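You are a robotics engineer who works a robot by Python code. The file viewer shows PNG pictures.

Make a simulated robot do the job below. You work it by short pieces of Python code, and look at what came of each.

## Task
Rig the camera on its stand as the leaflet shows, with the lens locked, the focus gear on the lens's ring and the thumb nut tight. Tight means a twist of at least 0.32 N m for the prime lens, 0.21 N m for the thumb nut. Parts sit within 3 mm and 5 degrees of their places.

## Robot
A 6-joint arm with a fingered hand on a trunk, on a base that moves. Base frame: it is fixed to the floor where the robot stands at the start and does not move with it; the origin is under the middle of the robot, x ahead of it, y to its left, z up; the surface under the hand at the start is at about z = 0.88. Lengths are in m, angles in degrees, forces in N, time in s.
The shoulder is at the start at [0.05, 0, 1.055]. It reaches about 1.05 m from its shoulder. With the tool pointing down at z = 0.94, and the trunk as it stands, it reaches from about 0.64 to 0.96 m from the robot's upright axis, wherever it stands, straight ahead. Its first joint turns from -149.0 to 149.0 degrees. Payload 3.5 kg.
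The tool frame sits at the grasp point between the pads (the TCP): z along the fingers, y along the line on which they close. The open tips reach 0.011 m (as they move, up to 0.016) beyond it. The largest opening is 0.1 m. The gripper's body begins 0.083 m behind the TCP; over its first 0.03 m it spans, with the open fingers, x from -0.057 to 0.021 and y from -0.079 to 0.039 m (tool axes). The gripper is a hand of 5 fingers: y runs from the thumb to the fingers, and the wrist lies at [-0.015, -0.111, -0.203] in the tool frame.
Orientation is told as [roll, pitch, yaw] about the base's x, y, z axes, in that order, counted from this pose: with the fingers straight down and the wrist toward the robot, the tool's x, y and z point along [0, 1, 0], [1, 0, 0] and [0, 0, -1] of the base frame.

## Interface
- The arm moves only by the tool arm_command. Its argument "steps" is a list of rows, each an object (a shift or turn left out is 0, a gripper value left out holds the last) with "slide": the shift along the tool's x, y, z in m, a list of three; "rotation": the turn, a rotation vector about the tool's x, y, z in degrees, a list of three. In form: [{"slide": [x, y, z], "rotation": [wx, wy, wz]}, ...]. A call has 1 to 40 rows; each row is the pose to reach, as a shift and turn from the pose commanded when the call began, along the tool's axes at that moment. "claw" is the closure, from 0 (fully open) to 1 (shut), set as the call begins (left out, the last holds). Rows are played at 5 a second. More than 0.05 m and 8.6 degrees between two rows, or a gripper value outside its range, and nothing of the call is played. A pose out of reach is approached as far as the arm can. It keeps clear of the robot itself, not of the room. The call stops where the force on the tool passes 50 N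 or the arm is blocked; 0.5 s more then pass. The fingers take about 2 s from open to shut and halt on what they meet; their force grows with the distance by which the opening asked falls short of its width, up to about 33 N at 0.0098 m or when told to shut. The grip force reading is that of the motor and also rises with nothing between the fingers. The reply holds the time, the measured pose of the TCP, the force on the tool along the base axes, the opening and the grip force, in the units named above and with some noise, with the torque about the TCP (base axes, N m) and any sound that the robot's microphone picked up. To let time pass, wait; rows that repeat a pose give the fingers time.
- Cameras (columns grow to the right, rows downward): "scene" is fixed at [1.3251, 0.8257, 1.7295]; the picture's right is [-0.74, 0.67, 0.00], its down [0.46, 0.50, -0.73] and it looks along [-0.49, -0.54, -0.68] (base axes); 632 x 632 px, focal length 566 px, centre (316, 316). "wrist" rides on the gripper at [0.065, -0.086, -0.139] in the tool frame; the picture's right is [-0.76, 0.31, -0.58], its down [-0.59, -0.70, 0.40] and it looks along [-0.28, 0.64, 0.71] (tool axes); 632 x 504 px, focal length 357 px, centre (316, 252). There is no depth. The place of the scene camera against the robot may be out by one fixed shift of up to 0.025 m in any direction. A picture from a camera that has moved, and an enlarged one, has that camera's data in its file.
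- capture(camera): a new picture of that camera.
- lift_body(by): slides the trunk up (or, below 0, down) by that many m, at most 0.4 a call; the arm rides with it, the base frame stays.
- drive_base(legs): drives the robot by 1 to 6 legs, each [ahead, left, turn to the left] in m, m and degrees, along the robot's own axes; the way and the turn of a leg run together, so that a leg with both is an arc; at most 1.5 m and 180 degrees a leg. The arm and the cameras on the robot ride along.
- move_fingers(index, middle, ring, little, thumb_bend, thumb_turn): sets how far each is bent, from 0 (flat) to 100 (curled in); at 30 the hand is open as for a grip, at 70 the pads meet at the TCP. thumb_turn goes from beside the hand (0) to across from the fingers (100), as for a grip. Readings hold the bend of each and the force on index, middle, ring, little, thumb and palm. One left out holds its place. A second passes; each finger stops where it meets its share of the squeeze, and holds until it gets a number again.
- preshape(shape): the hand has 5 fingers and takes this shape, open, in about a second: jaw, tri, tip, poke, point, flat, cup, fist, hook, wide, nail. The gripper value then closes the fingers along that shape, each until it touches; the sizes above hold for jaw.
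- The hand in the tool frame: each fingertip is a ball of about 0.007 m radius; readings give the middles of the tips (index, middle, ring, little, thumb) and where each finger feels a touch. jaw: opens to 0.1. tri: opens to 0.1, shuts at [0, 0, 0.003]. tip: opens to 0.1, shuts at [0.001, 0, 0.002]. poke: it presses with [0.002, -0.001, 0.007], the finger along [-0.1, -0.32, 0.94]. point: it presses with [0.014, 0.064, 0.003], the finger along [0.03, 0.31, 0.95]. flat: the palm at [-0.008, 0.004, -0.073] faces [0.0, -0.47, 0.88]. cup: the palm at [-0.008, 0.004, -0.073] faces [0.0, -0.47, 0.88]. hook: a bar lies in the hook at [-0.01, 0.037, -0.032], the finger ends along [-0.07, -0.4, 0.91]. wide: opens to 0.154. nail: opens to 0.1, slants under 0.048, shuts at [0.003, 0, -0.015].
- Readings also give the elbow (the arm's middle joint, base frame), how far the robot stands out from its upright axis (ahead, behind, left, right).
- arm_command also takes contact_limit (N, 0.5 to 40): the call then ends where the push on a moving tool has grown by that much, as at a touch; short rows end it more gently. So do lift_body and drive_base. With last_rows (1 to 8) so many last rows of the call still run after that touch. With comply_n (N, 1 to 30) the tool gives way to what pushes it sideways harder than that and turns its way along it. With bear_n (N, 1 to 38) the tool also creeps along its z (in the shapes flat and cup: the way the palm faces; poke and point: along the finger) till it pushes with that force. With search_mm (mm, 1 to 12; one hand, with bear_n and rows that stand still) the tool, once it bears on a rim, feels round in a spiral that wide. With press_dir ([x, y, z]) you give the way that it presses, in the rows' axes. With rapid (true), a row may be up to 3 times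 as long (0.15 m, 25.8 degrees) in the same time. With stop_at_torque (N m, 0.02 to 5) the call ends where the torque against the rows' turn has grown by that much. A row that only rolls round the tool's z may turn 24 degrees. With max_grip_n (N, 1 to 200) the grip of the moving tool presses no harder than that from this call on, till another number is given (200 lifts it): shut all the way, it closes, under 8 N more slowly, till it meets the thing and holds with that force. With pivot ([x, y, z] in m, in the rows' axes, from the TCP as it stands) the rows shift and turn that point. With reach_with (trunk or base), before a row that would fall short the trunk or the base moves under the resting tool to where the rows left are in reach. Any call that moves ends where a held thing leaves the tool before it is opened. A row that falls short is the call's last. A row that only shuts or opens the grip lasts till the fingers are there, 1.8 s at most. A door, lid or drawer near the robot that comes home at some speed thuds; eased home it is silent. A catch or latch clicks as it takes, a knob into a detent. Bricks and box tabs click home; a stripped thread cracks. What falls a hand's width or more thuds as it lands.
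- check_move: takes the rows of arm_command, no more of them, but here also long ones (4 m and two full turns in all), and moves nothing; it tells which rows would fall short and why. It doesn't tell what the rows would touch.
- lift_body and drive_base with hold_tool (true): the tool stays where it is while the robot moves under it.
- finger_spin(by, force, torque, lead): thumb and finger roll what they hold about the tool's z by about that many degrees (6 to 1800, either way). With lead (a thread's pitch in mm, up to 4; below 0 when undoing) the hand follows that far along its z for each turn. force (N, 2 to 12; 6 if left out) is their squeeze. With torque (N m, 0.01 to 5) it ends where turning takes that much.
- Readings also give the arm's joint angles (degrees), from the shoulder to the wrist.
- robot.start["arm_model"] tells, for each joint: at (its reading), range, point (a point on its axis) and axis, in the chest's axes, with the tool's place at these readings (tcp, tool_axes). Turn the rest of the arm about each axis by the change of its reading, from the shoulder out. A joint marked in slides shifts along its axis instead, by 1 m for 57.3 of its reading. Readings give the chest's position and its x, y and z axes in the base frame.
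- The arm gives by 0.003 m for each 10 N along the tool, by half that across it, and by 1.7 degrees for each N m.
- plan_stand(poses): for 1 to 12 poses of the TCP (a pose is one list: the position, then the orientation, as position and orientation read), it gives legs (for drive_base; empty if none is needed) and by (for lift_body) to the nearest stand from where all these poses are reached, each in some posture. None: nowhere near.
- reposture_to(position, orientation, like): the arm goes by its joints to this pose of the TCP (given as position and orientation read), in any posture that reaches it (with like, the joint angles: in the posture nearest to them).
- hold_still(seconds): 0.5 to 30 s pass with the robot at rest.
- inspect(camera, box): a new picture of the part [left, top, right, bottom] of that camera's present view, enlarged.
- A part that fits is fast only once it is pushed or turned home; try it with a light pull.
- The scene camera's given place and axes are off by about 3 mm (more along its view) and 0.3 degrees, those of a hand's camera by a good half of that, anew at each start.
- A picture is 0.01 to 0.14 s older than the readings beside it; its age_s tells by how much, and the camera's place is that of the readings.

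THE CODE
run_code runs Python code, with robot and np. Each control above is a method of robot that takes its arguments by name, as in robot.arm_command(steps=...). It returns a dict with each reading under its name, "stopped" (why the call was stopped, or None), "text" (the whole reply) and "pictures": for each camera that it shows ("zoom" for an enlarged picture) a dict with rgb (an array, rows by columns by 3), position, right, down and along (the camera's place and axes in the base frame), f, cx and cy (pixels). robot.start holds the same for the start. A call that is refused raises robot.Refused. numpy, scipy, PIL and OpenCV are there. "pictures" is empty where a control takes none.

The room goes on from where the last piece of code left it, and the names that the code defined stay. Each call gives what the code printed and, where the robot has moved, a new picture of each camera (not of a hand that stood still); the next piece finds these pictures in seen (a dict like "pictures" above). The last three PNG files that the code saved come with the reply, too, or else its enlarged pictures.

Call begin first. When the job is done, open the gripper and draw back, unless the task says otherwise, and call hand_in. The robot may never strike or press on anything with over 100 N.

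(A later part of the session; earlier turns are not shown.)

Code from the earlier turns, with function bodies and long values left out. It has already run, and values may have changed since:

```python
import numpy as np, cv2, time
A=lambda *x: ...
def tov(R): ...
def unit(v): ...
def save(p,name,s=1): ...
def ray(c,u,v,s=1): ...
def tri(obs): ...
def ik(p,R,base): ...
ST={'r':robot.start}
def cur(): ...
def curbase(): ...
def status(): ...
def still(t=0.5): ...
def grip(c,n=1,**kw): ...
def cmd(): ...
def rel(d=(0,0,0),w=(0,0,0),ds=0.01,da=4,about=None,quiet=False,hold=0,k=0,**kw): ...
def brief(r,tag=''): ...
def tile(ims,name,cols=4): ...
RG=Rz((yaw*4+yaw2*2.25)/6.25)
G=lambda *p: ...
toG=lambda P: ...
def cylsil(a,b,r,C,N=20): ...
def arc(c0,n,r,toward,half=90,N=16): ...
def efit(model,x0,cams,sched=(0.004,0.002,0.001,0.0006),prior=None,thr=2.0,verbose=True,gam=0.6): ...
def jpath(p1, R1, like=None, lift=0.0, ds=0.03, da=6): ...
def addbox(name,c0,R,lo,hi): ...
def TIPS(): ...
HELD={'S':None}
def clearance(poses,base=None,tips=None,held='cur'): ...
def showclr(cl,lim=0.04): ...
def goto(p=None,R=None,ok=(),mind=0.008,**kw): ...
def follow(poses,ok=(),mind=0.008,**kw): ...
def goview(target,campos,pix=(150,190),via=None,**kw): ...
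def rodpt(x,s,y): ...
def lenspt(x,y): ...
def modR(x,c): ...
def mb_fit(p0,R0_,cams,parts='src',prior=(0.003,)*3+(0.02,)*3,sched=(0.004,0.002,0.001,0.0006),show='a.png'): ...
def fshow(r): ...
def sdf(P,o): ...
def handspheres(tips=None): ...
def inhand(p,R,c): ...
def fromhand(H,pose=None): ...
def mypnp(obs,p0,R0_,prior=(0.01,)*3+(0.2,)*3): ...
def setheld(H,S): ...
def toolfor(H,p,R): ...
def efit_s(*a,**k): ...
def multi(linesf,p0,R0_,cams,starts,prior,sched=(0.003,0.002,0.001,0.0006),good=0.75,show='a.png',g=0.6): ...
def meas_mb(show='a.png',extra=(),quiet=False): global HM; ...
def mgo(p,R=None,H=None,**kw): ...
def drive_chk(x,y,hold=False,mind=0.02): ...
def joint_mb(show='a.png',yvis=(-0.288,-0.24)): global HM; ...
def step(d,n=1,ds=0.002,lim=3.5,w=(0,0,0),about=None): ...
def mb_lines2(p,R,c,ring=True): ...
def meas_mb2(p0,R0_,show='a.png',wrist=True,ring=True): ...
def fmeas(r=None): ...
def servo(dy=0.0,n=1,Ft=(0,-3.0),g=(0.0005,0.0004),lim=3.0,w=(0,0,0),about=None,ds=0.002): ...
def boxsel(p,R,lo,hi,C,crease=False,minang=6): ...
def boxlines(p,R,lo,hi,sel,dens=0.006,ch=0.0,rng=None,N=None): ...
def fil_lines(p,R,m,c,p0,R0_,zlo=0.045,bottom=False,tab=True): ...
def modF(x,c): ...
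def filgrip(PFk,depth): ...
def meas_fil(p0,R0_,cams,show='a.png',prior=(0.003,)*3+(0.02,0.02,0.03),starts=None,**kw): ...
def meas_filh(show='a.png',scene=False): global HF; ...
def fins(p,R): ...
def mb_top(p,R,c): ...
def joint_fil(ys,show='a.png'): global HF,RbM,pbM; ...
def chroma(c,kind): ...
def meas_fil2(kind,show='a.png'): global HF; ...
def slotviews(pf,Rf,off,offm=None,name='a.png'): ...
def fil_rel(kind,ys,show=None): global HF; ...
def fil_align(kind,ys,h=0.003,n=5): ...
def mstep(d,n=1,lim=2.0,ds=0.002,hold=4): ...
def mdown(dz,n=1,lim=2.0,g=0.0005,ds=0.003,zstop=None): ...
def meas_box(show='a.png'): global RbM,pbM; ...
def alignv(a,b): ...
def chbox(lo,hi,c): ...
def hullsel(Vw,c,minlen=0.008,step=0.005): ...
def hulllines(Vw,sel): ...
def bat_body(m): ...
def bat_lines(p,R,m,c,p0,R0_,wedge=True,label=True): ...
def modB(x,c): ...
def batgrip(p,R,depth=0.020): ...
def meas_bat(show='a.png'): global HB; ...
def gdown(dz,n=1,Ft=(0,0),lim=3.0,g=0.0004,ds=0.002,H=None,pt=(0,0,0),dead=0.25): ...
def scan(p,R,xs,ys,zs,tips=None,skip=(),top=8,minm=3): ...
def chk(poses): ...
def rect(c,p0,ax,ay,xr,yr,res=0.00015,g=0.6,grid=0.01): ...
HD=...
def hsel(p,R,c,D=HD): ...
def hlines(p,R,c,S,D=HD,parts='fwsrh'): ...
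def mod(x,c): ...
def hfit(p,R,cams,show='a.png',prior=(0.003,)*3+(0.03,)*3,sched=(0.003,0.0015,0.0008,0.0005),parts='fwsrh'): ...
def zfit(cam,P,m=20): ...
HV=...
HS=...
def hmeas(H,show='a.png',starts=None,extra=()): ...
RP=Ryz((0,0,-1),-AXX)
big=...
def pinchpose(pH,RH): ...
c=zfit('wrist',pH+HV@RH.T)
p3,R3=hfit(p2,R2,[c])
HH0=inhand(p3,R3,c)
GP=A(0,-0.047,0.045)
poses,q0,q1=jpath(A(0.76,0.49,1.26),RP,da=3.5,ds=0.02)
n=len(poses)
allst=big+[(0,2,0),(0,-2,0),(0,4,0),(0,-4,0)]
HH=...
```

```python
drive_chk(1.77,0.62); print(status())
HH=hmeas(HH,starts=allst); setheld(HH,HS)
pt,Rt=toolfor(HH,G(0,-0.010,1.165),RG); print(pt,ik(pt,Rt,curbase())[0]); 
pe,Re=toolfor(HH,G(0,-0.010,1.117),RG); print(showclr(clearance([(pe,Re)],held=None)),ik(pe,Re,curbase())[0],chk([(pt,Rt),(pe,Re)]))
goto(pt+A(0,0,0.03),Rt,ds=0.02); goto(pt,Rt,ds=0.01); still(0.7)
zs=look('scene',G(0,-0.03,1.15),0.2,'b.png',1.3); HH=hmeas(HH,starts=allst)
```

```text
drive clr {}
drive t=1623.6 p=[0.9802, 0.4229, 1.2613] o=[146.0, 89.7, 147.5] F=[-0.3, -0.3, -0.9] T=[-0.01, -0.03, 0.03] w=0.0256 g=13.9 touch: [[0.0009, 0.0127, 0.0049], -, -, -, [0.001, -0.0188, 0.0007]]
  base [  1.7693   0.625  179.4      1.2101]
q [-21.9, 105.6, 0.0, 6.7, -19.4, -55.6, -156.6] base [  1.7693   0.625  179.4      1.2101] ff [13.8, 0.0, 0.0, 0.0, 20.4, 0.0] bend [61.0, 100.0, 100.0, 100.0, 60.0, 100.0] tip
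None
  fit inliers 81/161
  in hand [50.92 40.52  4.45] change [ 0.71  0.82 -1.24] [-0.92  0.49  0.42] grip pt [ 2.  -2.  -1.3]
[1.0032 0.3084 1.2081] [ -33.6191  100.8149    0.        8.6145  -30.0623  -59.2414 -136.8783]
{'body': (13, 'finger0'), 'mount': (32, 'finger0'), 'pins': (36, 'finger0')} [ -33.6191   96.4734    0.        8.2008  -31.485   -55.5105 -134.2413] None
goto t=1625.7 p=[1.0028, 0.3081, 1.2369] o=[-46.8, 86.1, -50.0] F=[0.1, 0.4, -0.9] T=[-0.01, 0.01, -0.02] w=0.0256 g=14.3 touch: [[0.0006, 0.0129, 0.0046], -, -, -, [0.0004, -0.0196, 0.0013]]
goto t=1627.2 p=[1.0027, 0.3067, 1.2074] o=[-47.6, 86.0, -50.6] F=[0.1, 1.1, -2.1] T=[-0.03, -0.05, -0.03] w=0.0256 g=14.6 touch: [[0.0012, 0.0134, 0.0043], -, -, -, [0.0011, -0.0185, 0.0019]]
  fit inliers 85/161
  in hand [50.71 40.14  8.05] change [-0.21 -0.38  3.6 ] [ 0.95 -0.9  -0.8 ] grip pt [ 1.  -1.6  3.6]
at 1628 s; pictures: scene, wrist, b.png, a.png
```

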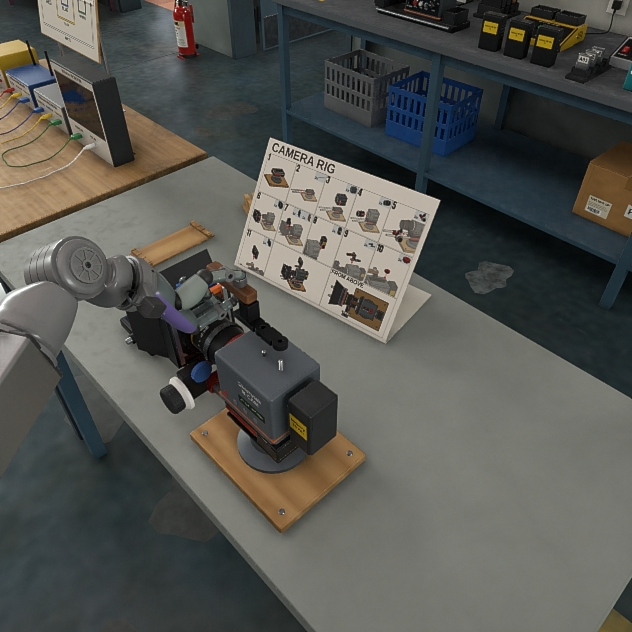

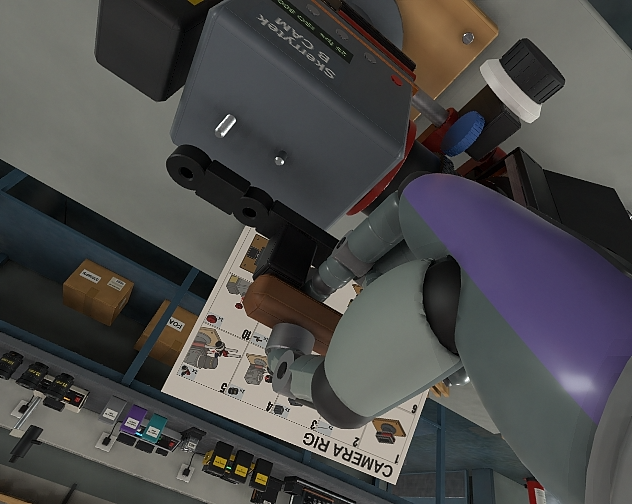

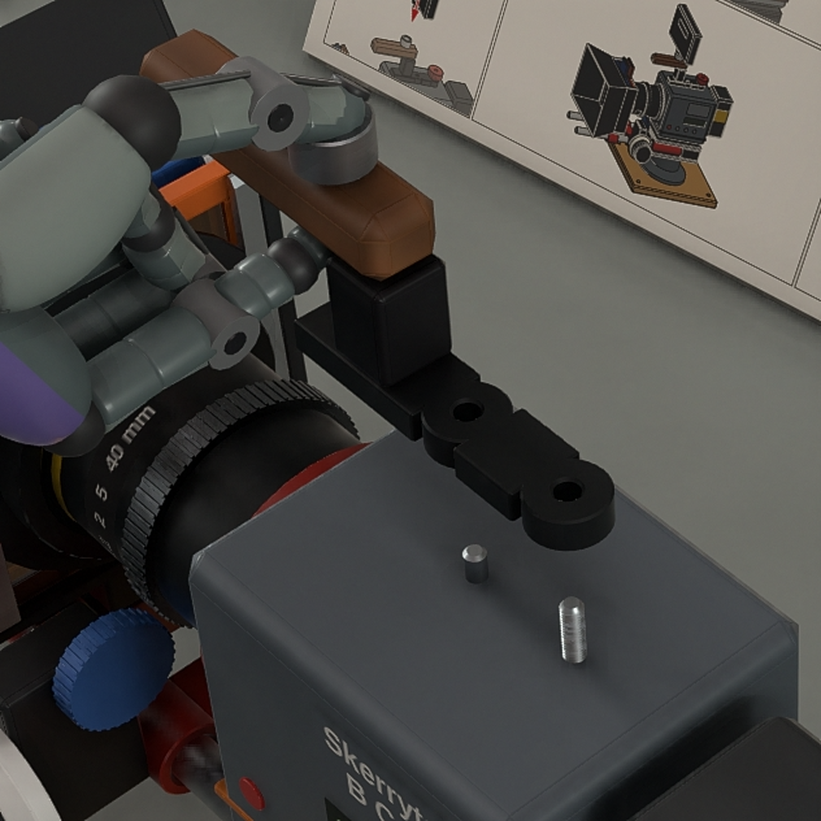

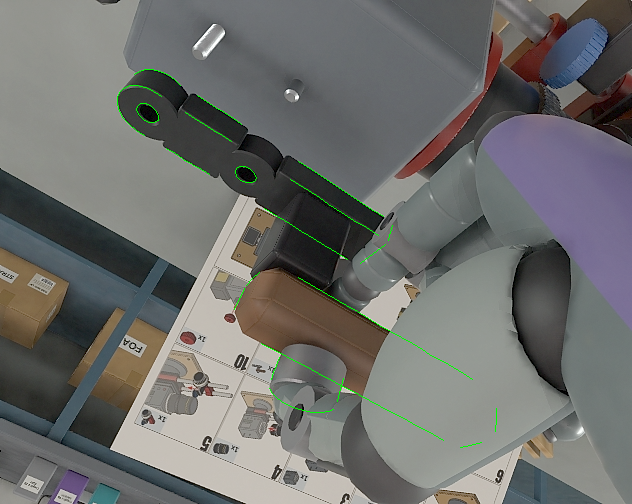

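```python
ZB=1.1070
PINS=[G(-0.0004,-0.010,ZB),G(-0.0005,0.027,ZB)]; PH=[0.0086,0.0184]
def pinlines(d,c,which=(0,1)):
    L=[]; C=c['position']
    for i in which:
        b=PINS[i]+d; L+=cylsil(b+A(0,0,0.0008),b+A(0,0,PH[i]-0.003),0.003,C,4 if i==0 else 8); L.append(arc(b,(0,0,1),0.003,C-b,65,7))
    return L
def shiftc(c,d): c=dict(c); c['position']=c['position']-d; return c
def camoff(c,d0=(0,0,0),which=(0,1),sched=(0.002,0.001,0.0005)):
    m=lambda x,k:pinlines(x,k,which)
    return efit(m,A(d0),[c],sched=sched,prior=[0.001]*3)
PV=A([P+A(0,0,h) for P in PINS for h in(-0.005,0.022)])
pw=zfit('wrist',PV,25); ps=zfit('scene',PV,20); dw=camoff(pw); ds_=camoff(ps); print(dw*1000,ds_*1000)
tile([draw(bright(c,0.7),None,pinlines(d,c)) for c,d in((pw,dw),(ps,ds_))],'b.png',2)
```

```text
efit: 24/38 pts, inliers 23, median 0.04 mm
efit: 38/38 pts, inliers 38, median 0.06 mm
[ 3.0871 -1.0813  8.0894] [-0.1878 -0.3847 -0.5552]
at 1628 s; pictures: b.png
```

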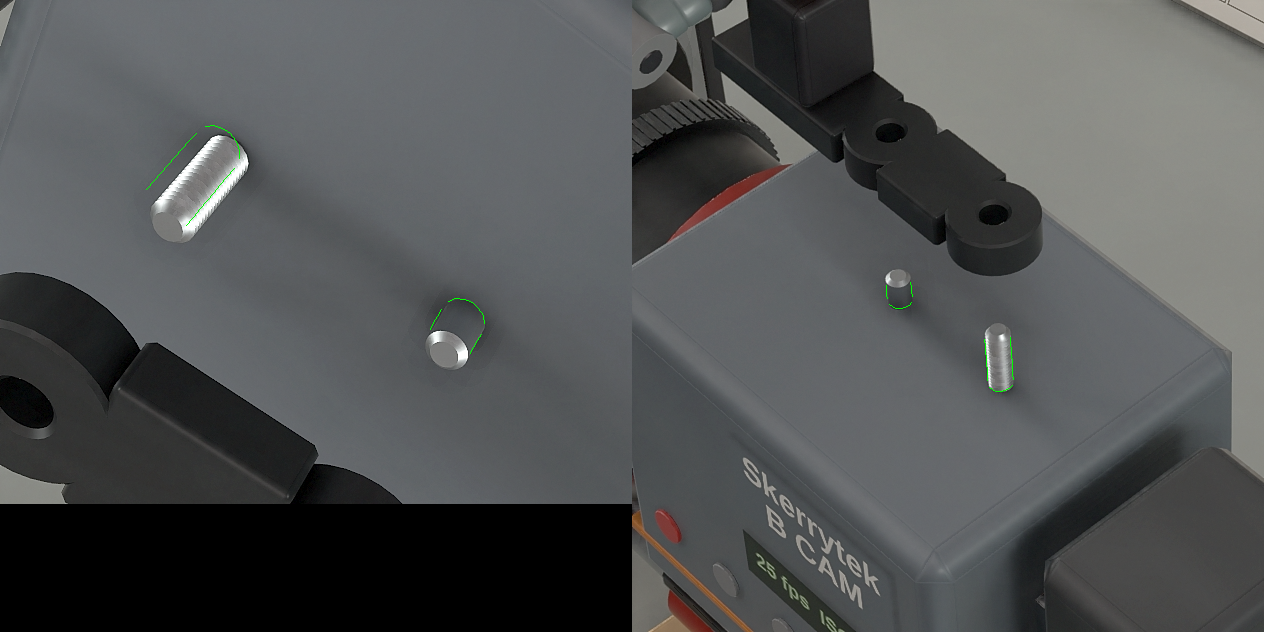

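```python
for a,b in(((445,354),(266,275)),((168,226),(366,329))):
    X,e=tri([(pw,*a),(ps,*b)]); print((toG(X)*1000).round(2),e)
def pinlines(d,c,which=(0,1),base=True):
    L=[]; C=c['position']
    for i in which:
        b=PINS[i]+d; L+=cylsil(b+A(0,0,0.0008),b+A(0,0,PH[i]-0.002),0.003,C,4 if i==0 else 8)
        if base: L.append(arc(b,(0,0,1),0.003,C-b,65,7))
    return L
def camoff(c,d0=(0,0,0),which=(0,1),sched=(0.001,0.0006,0.0004),lines=None):
    v=unit(PINS[1]-c['position']); e1=unit(np.cross(v,[0,0,1])); e2=np.cross(v,e1); d0=A(d0); lines=lines or (lambda d,k:pinlines(d,k,which))
    m=lambda x,k:lines(d0+x[0]*e1+x[1]*e2,k)
    x=efit(m,np.zeros(2),[c],sched=sched,prior=[0.001]*2); return d0+x[0]*e1+x[1]*e2
def offto(c,P,uv):
    r_=ray(c,*uv); return c['position']+r_*((P-c['position'])@r_)-P
d0=(offto(pw,PINS[0]+A(0,0,PH[0]),(445,354))+offto(pw,PINS[1]+A(0,0,PH[1]),(168,226)))/2; print(d0*1000)
dw=camoff(pw,d0); ds_=camoff(ps); print(dw*1000,ds_*1000)
tile([draw(bright(c,0.7),None,pinlines(d,c),[PINS[i]+d+A(0,0,PH[i]) for i in(0,1)]) for c,d in((pw,dw),(ps,ds_))],'b.png',2)
def hboth(H,dw,ds_,show='a.png',starts=None):
    p,R=fromhand(H); cw=zfit('wrist',p+HV@R.T,m=25); cs=zfit('scene',p+HV@R.T,m=8); p,R=fromhand(H,cw['tcp'])
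    cams=[shiftc(cw,dw),shiftc(cs,ds_)]; SS={id(k):hsel(p,R,k) for k in cams}
    st=[((0,0,0),w,GP) for w in (starts or allst)]
    p2,R2=multi(lambda p,R,k:hlines(p,R,k,SS[id(k)]),p-dw,R,cams,st,(0.003,)*3+(0.04,)*3,sched=(0.003,0.0015,0.0008,0.0005),good=0.58,show=show)
    H2=inhand(p2+dw,R2,cw)
    e=[(toG(p2+R2@A(0,y,-HD['t']))-toG(PINS[i]))*1000 for i,y in enumerate((0,0.037))]
    print('  holes vs pins',e[0].round(2),e[1].round(2),'tilt',(RG.T@tov(R2@RG.T)).round(2),'| in hand',((H2[0]-H[0])*1000).round(1),tov(H[1].T@H2[1]).round(1)); return H2,p2,R2
HH,ph,Rh=hboth(HH,dw,ds_)
```

```text
[  -2.04  -11.36 1115.29] [1.33, 1.33]
[  -2.2    25.87 1125.4 ] [1.35, 1.35]
[-1.9321 -1.6534  1.5355]
efit: 37/38 pts, inliers 36, median 0.08 mm
efit: 38/38 pts, inliers 37, median 0.06 mm
[-1.8114 -1.6433  1.4472] [ 0.0954 -0.0186 -0.0372]
  fit inliers 180/322
  holes vs pins [-1.6   0.11 46.36] [-1.13  0.1  46.91] tilt [ 0.85 -1.32 -0.58] | in hand [-0.1  0.1  0.1] [-0.1 -0.3  0.2]
at 1628 s; pictures: b.png, a.png
```

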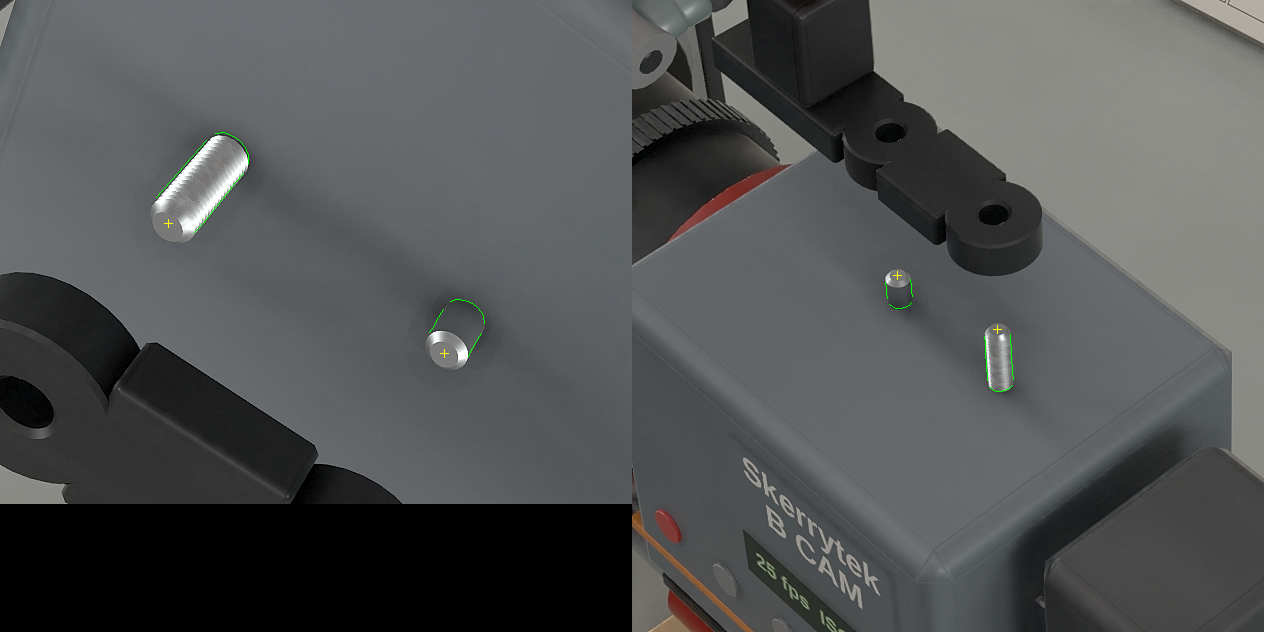

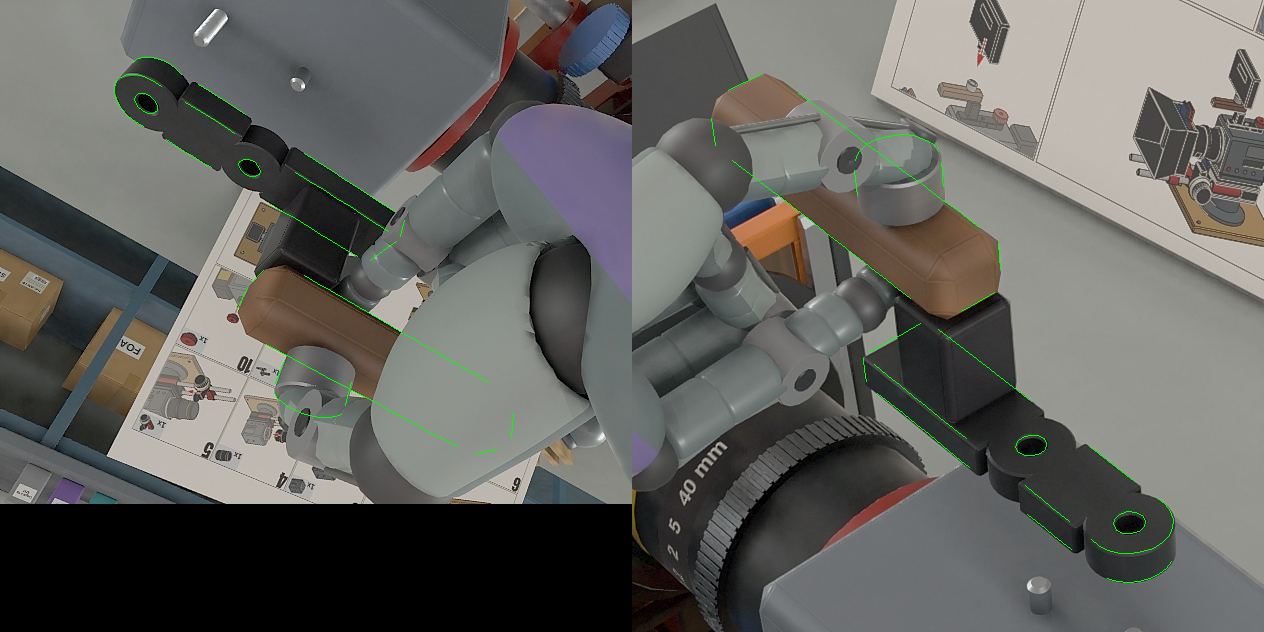

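```python
def hmove(ph,Rh,h,**kw):
    pd=PINS[0]+A(0,0,h+HD['t']); dR=RG@Rh.T; p,R=cur(); pc,Rc=cmd()
    pn=pd+dR@(p-ph); Rn=dR@R
    return rel(pn-pc,tov(Rn@Rc.T),ds=kw.pop('ds',0.005),da=1.0,**kw)
def hcheck():
    global dw,HH,ph,Rh,pw
    pw=zfit('wrist',PV+dw,25); dw=camoff(pw,dw,sched=(0.0015,0.001,0.0005)); print('  dw',(dw*1000).round(2))
    save(draw(bright(pw,0.7),None,pinlines(dw,pw)),'b.png')
    HH,ph,Rh=hboth(HH,dw,ds_)
hmove(ph,Rh,0.024); r=still(0.8); brief(r); hcheck()
```

```text
rel t=1629.2 p=[1.0056, 0.3086, 1.186] o=[-69.0, 86.2, -71.6] F=[0.3, 1.0, -1.6] T=[0.0, 0.02, -0.02] w=0.0256 g=13.9 touch: [[0.0015, 0.0126, 0.0036], -, -, -, [0.0011, -0.0185, 0.0016]]
 t=1630.0 p=[1.0056, 0.3086, 1.1862] o=[-68.5, 86.2, -71.0] F=[-0.02, -0.19, -1.03] T=[0.0, 0.01, -0.02] w=0.0256 g=13.4 touch: [[0.0012, 0.0132, 0.004], -, -, -, [0.0007, -0.0191, 0.0011]]
efit: 34/38 pts, inliers 31, median 0.08 mm
  dw [-1.47 -1.36  1.18]
  fit inliers 165/322
  holes vs pins [ 0.49  0.29 24.83] [ 0.87  0.29 25.2 ] tilt [ 0.57 -0.51 -0.45] | in hand [-0.7  0.3 -1.2] [ 0.4 -0.4 -0.4]
at 1630 s; pictures: scene, wrist, b.png, a.png
```

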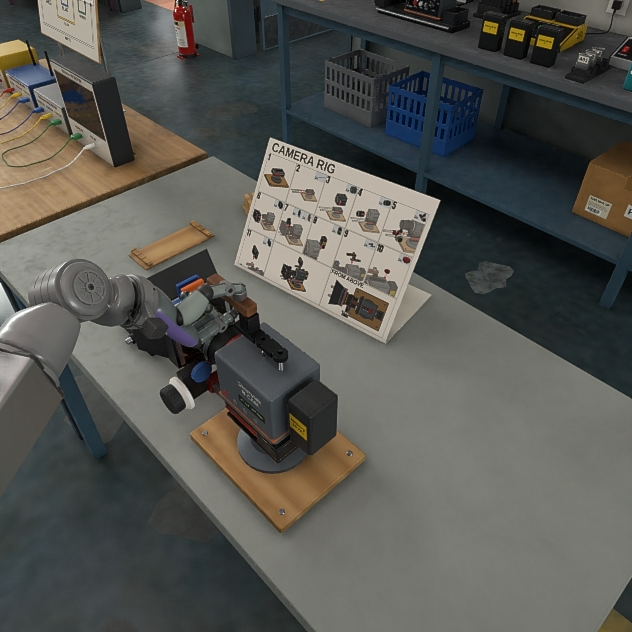

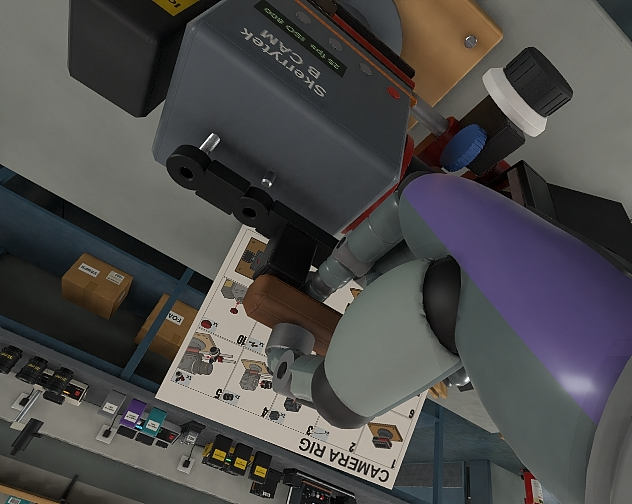

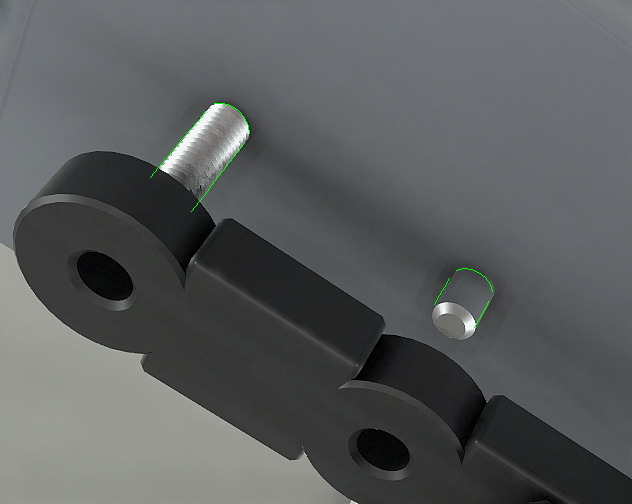

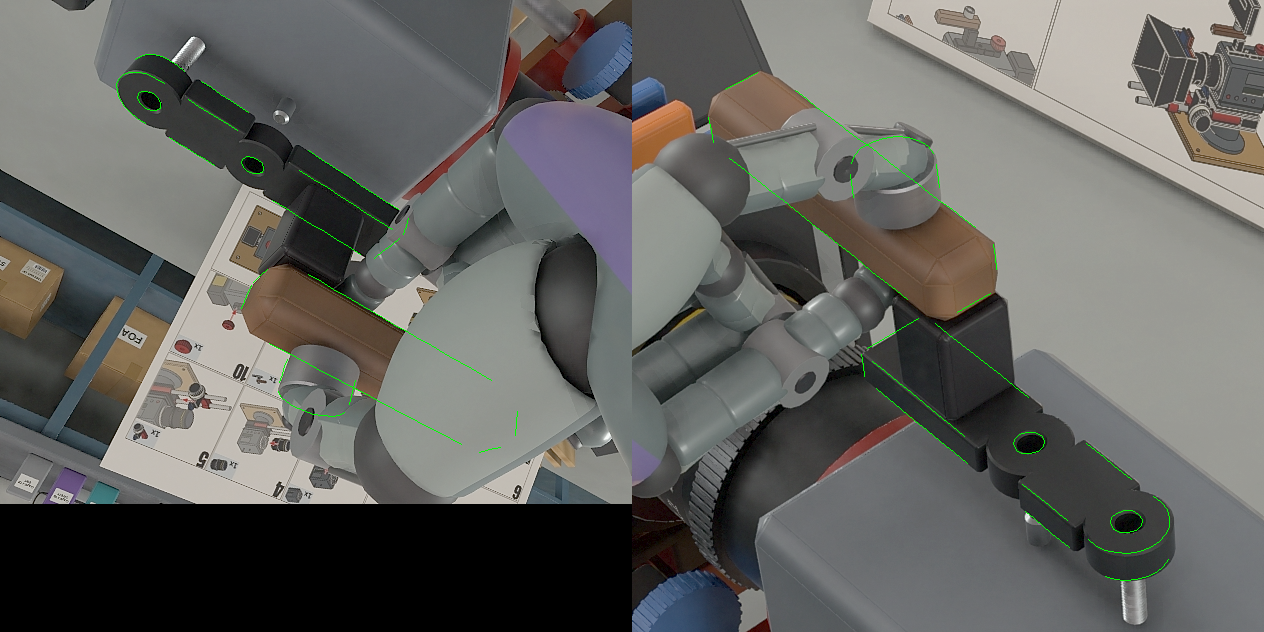

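```python
F0=A(still(1)['mean force']); print(F0)
hmove(ph,Rh,0.0215); still(0.5); HH,ph,Rh=hboth(HH,dw,ds_)
step((0,0,-0.003),3,lim=2.0)
HH,ph,Rh=hboth(HH,dw,ds_)
```

```text
[ 0.2  -0.08 -1.54]
rel t=1631.7 p=[1.0048, 0.3097, 1.1829] o=[-78.3, 85.7, -80.4] F=[-0.6, -0.4, -2.2] T=[-0.06, 0.0, -0.01] w=0.0258 g=13.8 touch: [[0.0012, 0.0135, 0.0042], -, -, -, [0.001, -0.0194, 0.001]]
  fit inliers 165/322
  holes vs pins [-0.53  1.57 22.42] [-0.27  1.57 21.75] tilt [-1.03  1.14 -0.25] | in hand [ 1.  -1.2 -0.9] [-1.   1.1 -0.3]
  G [   0.6  -57.8 1181. ] dF [ 0.2 -0.1  0.3] T [-0.   -0.04  0.04]  []
  G [   0.5  -57.6 1177.1] dF [-0.   0.3  0.2] T [-0.02  0.03  0.02]  []
  G [   2.5  -58.8 1174.7] dF [-0.2  0.   0.1] T [-0.   -0.03 -0.01]  []
  fit inliers 164/322
  holes vs pins [-0.56 -0.83 10.98] [-0.35 -0.84 10.41] tilt [-0.87  0.26 -0.18] | in hand [-1.3  3.1  2.4] [ 0.2 -0.9  0.1]
at 1636 s; pictures: scene, wrist, a.png
```

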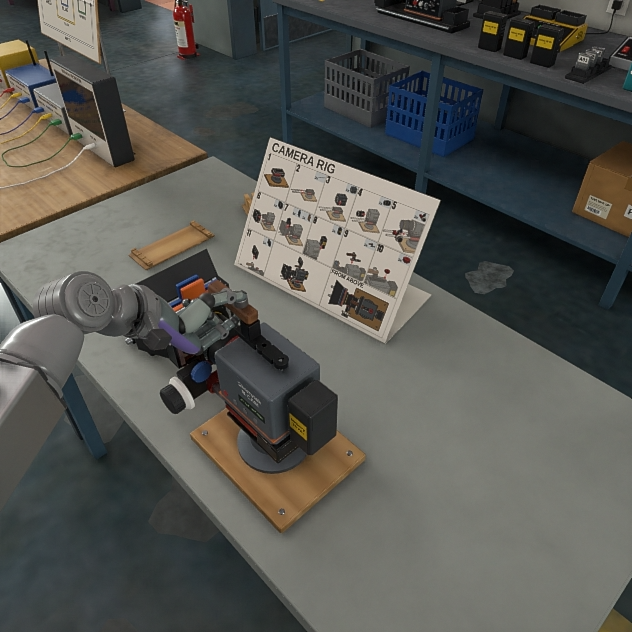

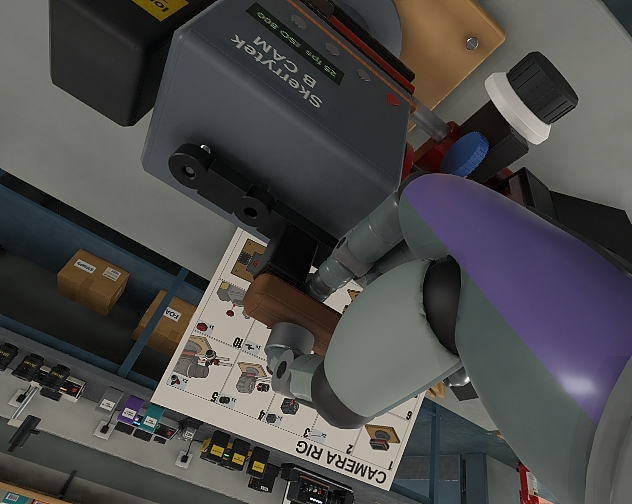

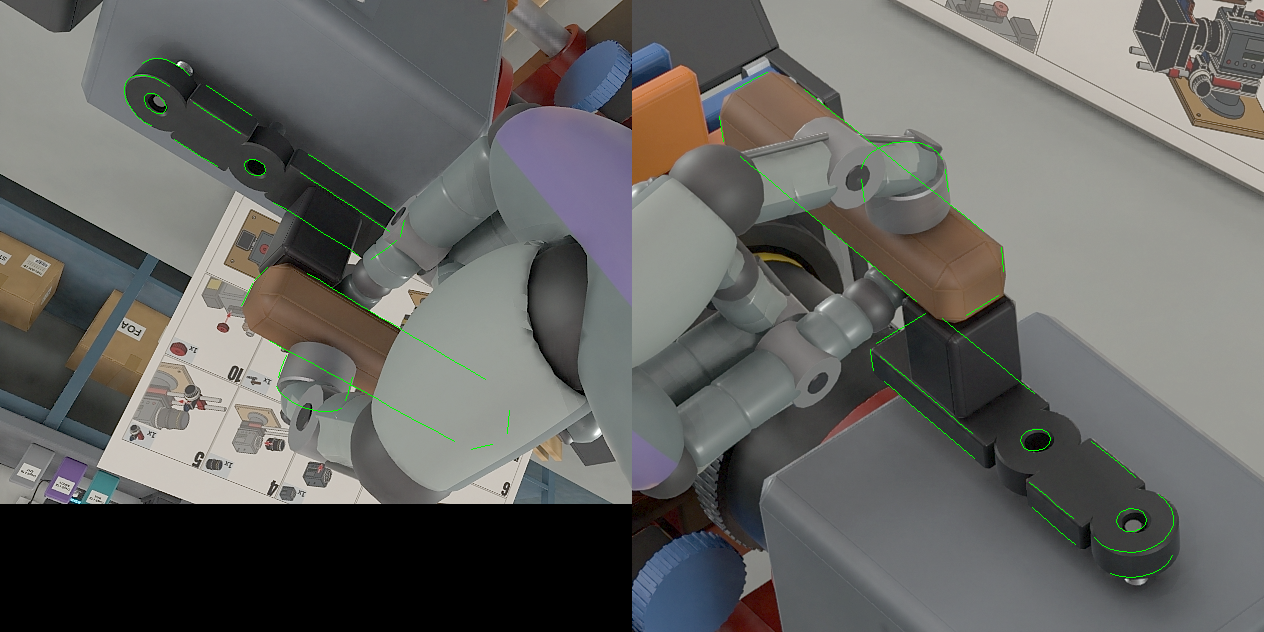

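```python
step((0,0.0004,-0.003),1,lim=2.0)
step((0,0,-0.002),5,lim=2.5)
HH,ph,Rh=hboth(HH,dw,ds_)
```

```text
G [   3.   -57.7 1171.5] dF [0.  0.4 0.4] T [-0.02 -0.02 -0.01]  []
  G [   1.6  -58.6 1169.2] dF [-0.2 -0.4  0.2] T [-0.03 -0.01 -0.01]  []
  G [   3.   -58.7 1167.4] dF [ 0.3 -1.2  0.6] T [-0.02 -0.02  0.01]  []
  G [   2.3  -58.7 1165. ] dF [-0.3 -0.7  0.4] T [-0.03  0.01  0.02]  []
  G [   1.3  -59.4 1163.7] dF [ 0.4 -1.   0.5] T [ 0.01 -0.04 -0.02]  []
  G [   2.1  -58.9 1161.3] dF [-0.2 -1.5  1.6] T [ 0.01 -0.    0.  ]  []
  fit inliers 167/322
  holes vs pins [0.8  1.49 0.8 ] [1.15 1.49 0.6 ] tilt [-0.32  0.41 -0.38] | in hand [ 2.2 -3.4 -1.6] [ 0.6  0.2 -0.1]
at 1643 s; pictures: scene, wrist, a.png
```

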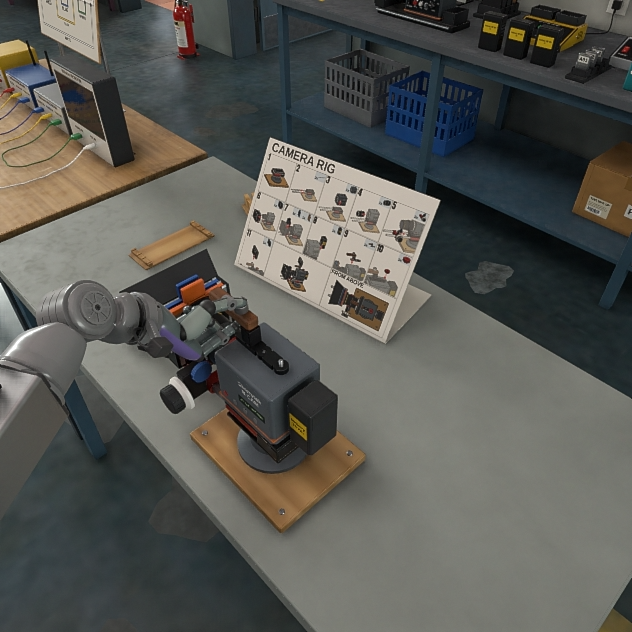

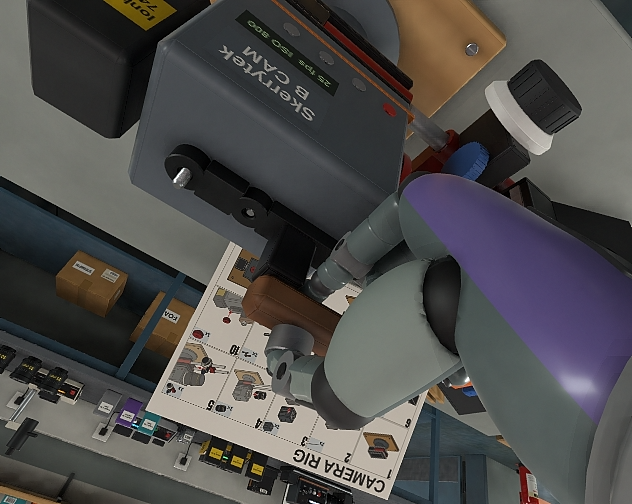

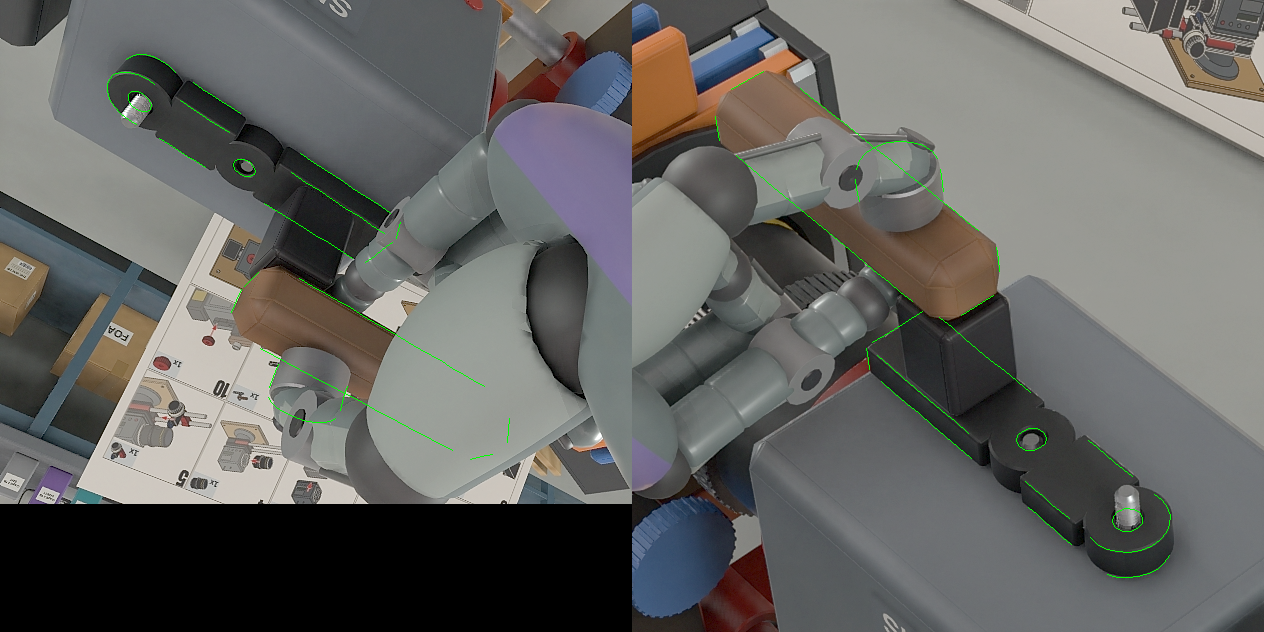

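```python
step((0,0.001,-0.0015),1,lim=12)
step((0,0,-0.0015),7,lim=11)
print(ST['r']['finger forces'])
HH,ph,Rh=hboth(HH,dw,ds_)
```

```text
G [   1.6  -58.3 1159.4] dF [-0.7 -3.1  3.7] T [-0.   -0.04  0.02]  []
  G [   1.4  -58.  1158.9] dF [-0.6 -3.3  4.6] T [ 0.02 -0.01  0.  ]  []
  G [   1.9  -58.8 1159.5] dF [-0.9 -4.2  5.7] T [ 0.01 -0.01 -0.02]  []
  G [   2.8  -59.5 1156.6] dF [-0.8 -3.1  7.2] T [ 0.18 -0.04  0.02]  []
  G [   2.7  -59.3 1156.2] dF [-1.1 -3.3  9.8] T [ 0.1  -0.04  0.  ]  []
  G [   1.4  -57.3 1157. ] dF [-1.1 -2.9 11.4] T [ 0.12 -0.    0.02]  []
[8.5, 0.0, 0.1, 0.0, 28.6, 0.1]
  fit inliers 136/322
  holes vs pins [-0.48  3.78 -1.07] [-0.54  3.78 -1.25] tilt [-0.28  2.25  0.24] | in hand [ 0.2 -2.   0.1] [-0.4  1.6  0.5]
at 1650 s; pictures: scene, wrist, a.png
```

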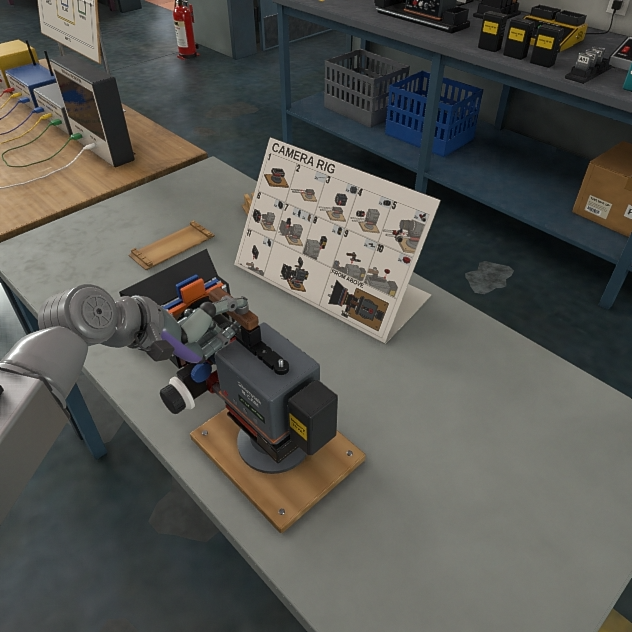

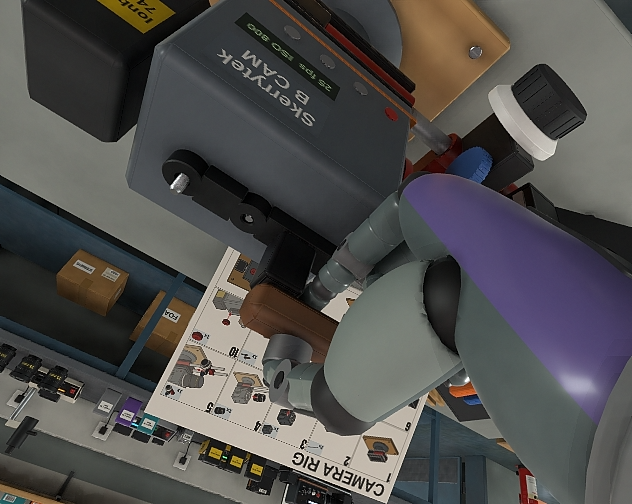

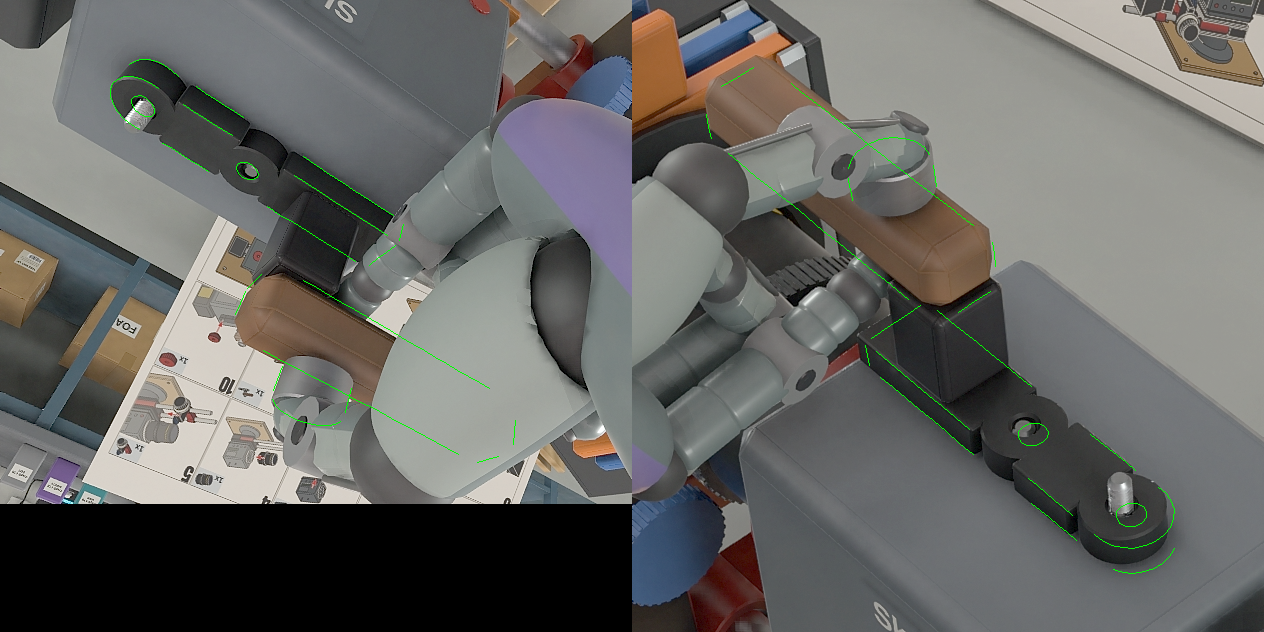

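```python
step((0,-0.001,-0.0015),2,lim=13.5)
for i in range(8):
    r=rel(RG@A(0,-0.0003,0.0015),hold=2,quiet=True); dF=RG.T@(A(still(0.5)['mean force'])-F0); print(dF.round(1),(toG(cur()[0])*1000).round(1))
    if dF[2]<2.2: break
grip(0.62,2,max_grip_n=14); grip(0.52,2); print(TIPS()); brief(still(0.6))
p,R=cur(); pS=PINS[0]+A(0,0,HD['t']); print(((p+TIPS()@R.T-pS)@RG*1000).round(1))
```

```text
G [   0.8  -59.5 1156. ] dF [-1.3 -1.1 14. ] T [ 0.14 -0.04  0.01]  []
[-0.7  0.2 13. ] [   1.1  -59.8 1156.2]
[-0.1 -0.2  9.9] [   2.6  -57.6 1157.3]
[0.1 0.1 8.6] [   2.3  -59.  1157.5]
[0.6 2.1 5.7] [   1.9  -59.8 1157.7]
[0.9 1.  3. ] [   1.7  -59.5 1158. ]
[0.7 2.3 0.1] [   2.   -59.8 1159.9]
grip t=1660.0 p=[1.0065, 0.3071, 1.1598] o=[-78.4, 86.0, -80.5] F=[0.34, 0.42, -0.33] T=[0.01, -0.01, 0.02] w=0.034 g=0.1 
  ff [0.0, 0.1, 0.0, 0.0, 0.1, 0.0]
grip t=1660.9 p=[1.0065, 0.3071, 1.1598] o=[-78.4, 86.0, -80.5] F=[0.15, -0.01, 0.17] T=[-0.03, 0.0, 0.0] w=0.0524 g=0.1 
  ff [0.0, 0.1, 0.1, 0.0, 0.0, 0.0]
[[-0.0004  0.0312  0.0036]
 [-0.0089 -0.0125 -0.0316]
 [-0.0241 -0.0163 -0.042 ]
 [-0.0333 -0.0158 -0.0489]
 [ 0.0002 -0.0325  0.0031]]
 t=1661.5 p=[1.0065, 0.3071, 1.1598] o=[-78.4, 86.0, -80.5] F=[0.02, 0.06, 0.14] T=[-0.04, -0.02, 0.01] w=0.0524 g=0.0 
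[[ -1.  -52.6  12.1]
 [ 33.1 -60.3  56.8]
 [ 42.5 -75.9  61.8]
 [ 48.8 -85.5  62. ]
 [ -1.1 -47.7  75.6]]
at 1662 s; pictures: scene, wrist
```

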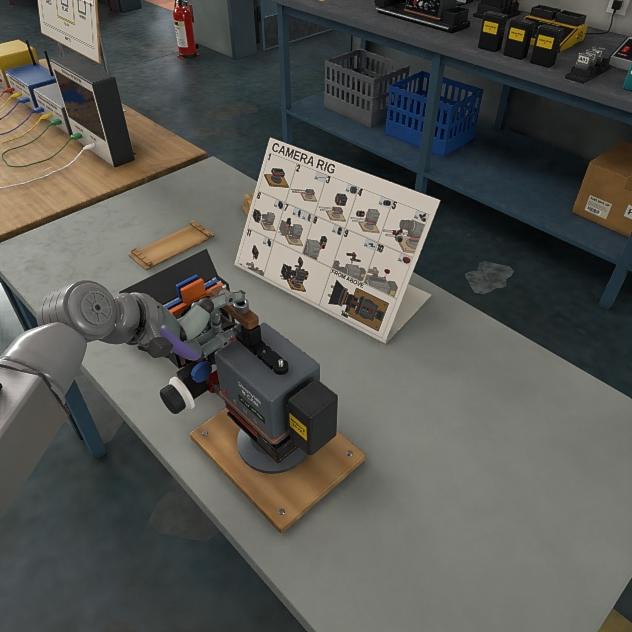

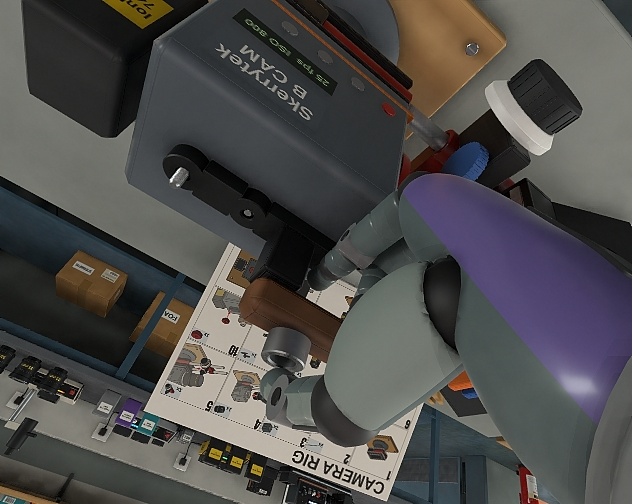

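```python
HELD['S']=None
rel(RG@A(0.03,0,0.002),ds=0.005,contact_limit=3)
rel(RG@A(0.03,0,0.02),ds=0.01); still(0.6)
pS=PINS[0]+A(0,0,HD['t'])
cs=zfit('scene',pS+HV@RG.T,m=8); cw=zfit('wrist',pS+HV@RG.T,m=25)
ph,Rh=hfit(pS,RG,[cs],'a.png',prior=(0.0005,0.0005,0.001,0.02,0.02,0.02),sched=(0.0015,0.0008,0.0005)); print((toG(ph)*1000).round(2),(RG.T@tov(Rh@RG.T)).round(2))
ph2,Rh2=hfit(pS+dw,RG,[cw],'b.png'); print((toG(ph2)*1000).round(2),(RG.T@tov(Rh2@RG.T)).round(2))
addbox('hfoot',pS,RG,(-0.0105,-0.055,-0.0095),(0.0105,0.0475,0)); addbox('hpost',pS,RG,(-0.009,-0.039,0),(0.009,-0.017,0.031)); addbox('hwood',pS,RG,(-0.011,-0.1155,0.030),(0.011,-0.017,0.0505)); addbox('hsock',pS,RG,(-0.0105,-0.0556,0.05),(0.0105,-0.0346,0.063))
```

```text
rel t=1663.5 p=[1.0369, 0.3091, 1.162] o=[-78.7, 85.8, -80.7] F=[-0.3, 0.1, -0.4] T=[0.0, -0.04, 0.01] w=0.0524 g=0.1 
rel t=1664.6 p=[1.0676, 0.3082, 1.182] o=[-78.7, 85.8, -80.7] F=[0.2, -0.1, 0.7] T=[0.03, -0.03, 0.02] w=0.0524 g=0.1 
efit: 148/161 pts, inliers 94, median 0.13 mm
[   0.5    -8.9  1117.87] [ 0.13 -0.44 -1.15]
efit: 145/161 pts, inliers 112, median 0.06 mm
[  -0.22  -11.13 1119.06] [-0.1   0.32 -1.07]
at 1665 s; pictures: scene, wrist, a.png, b.png
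```

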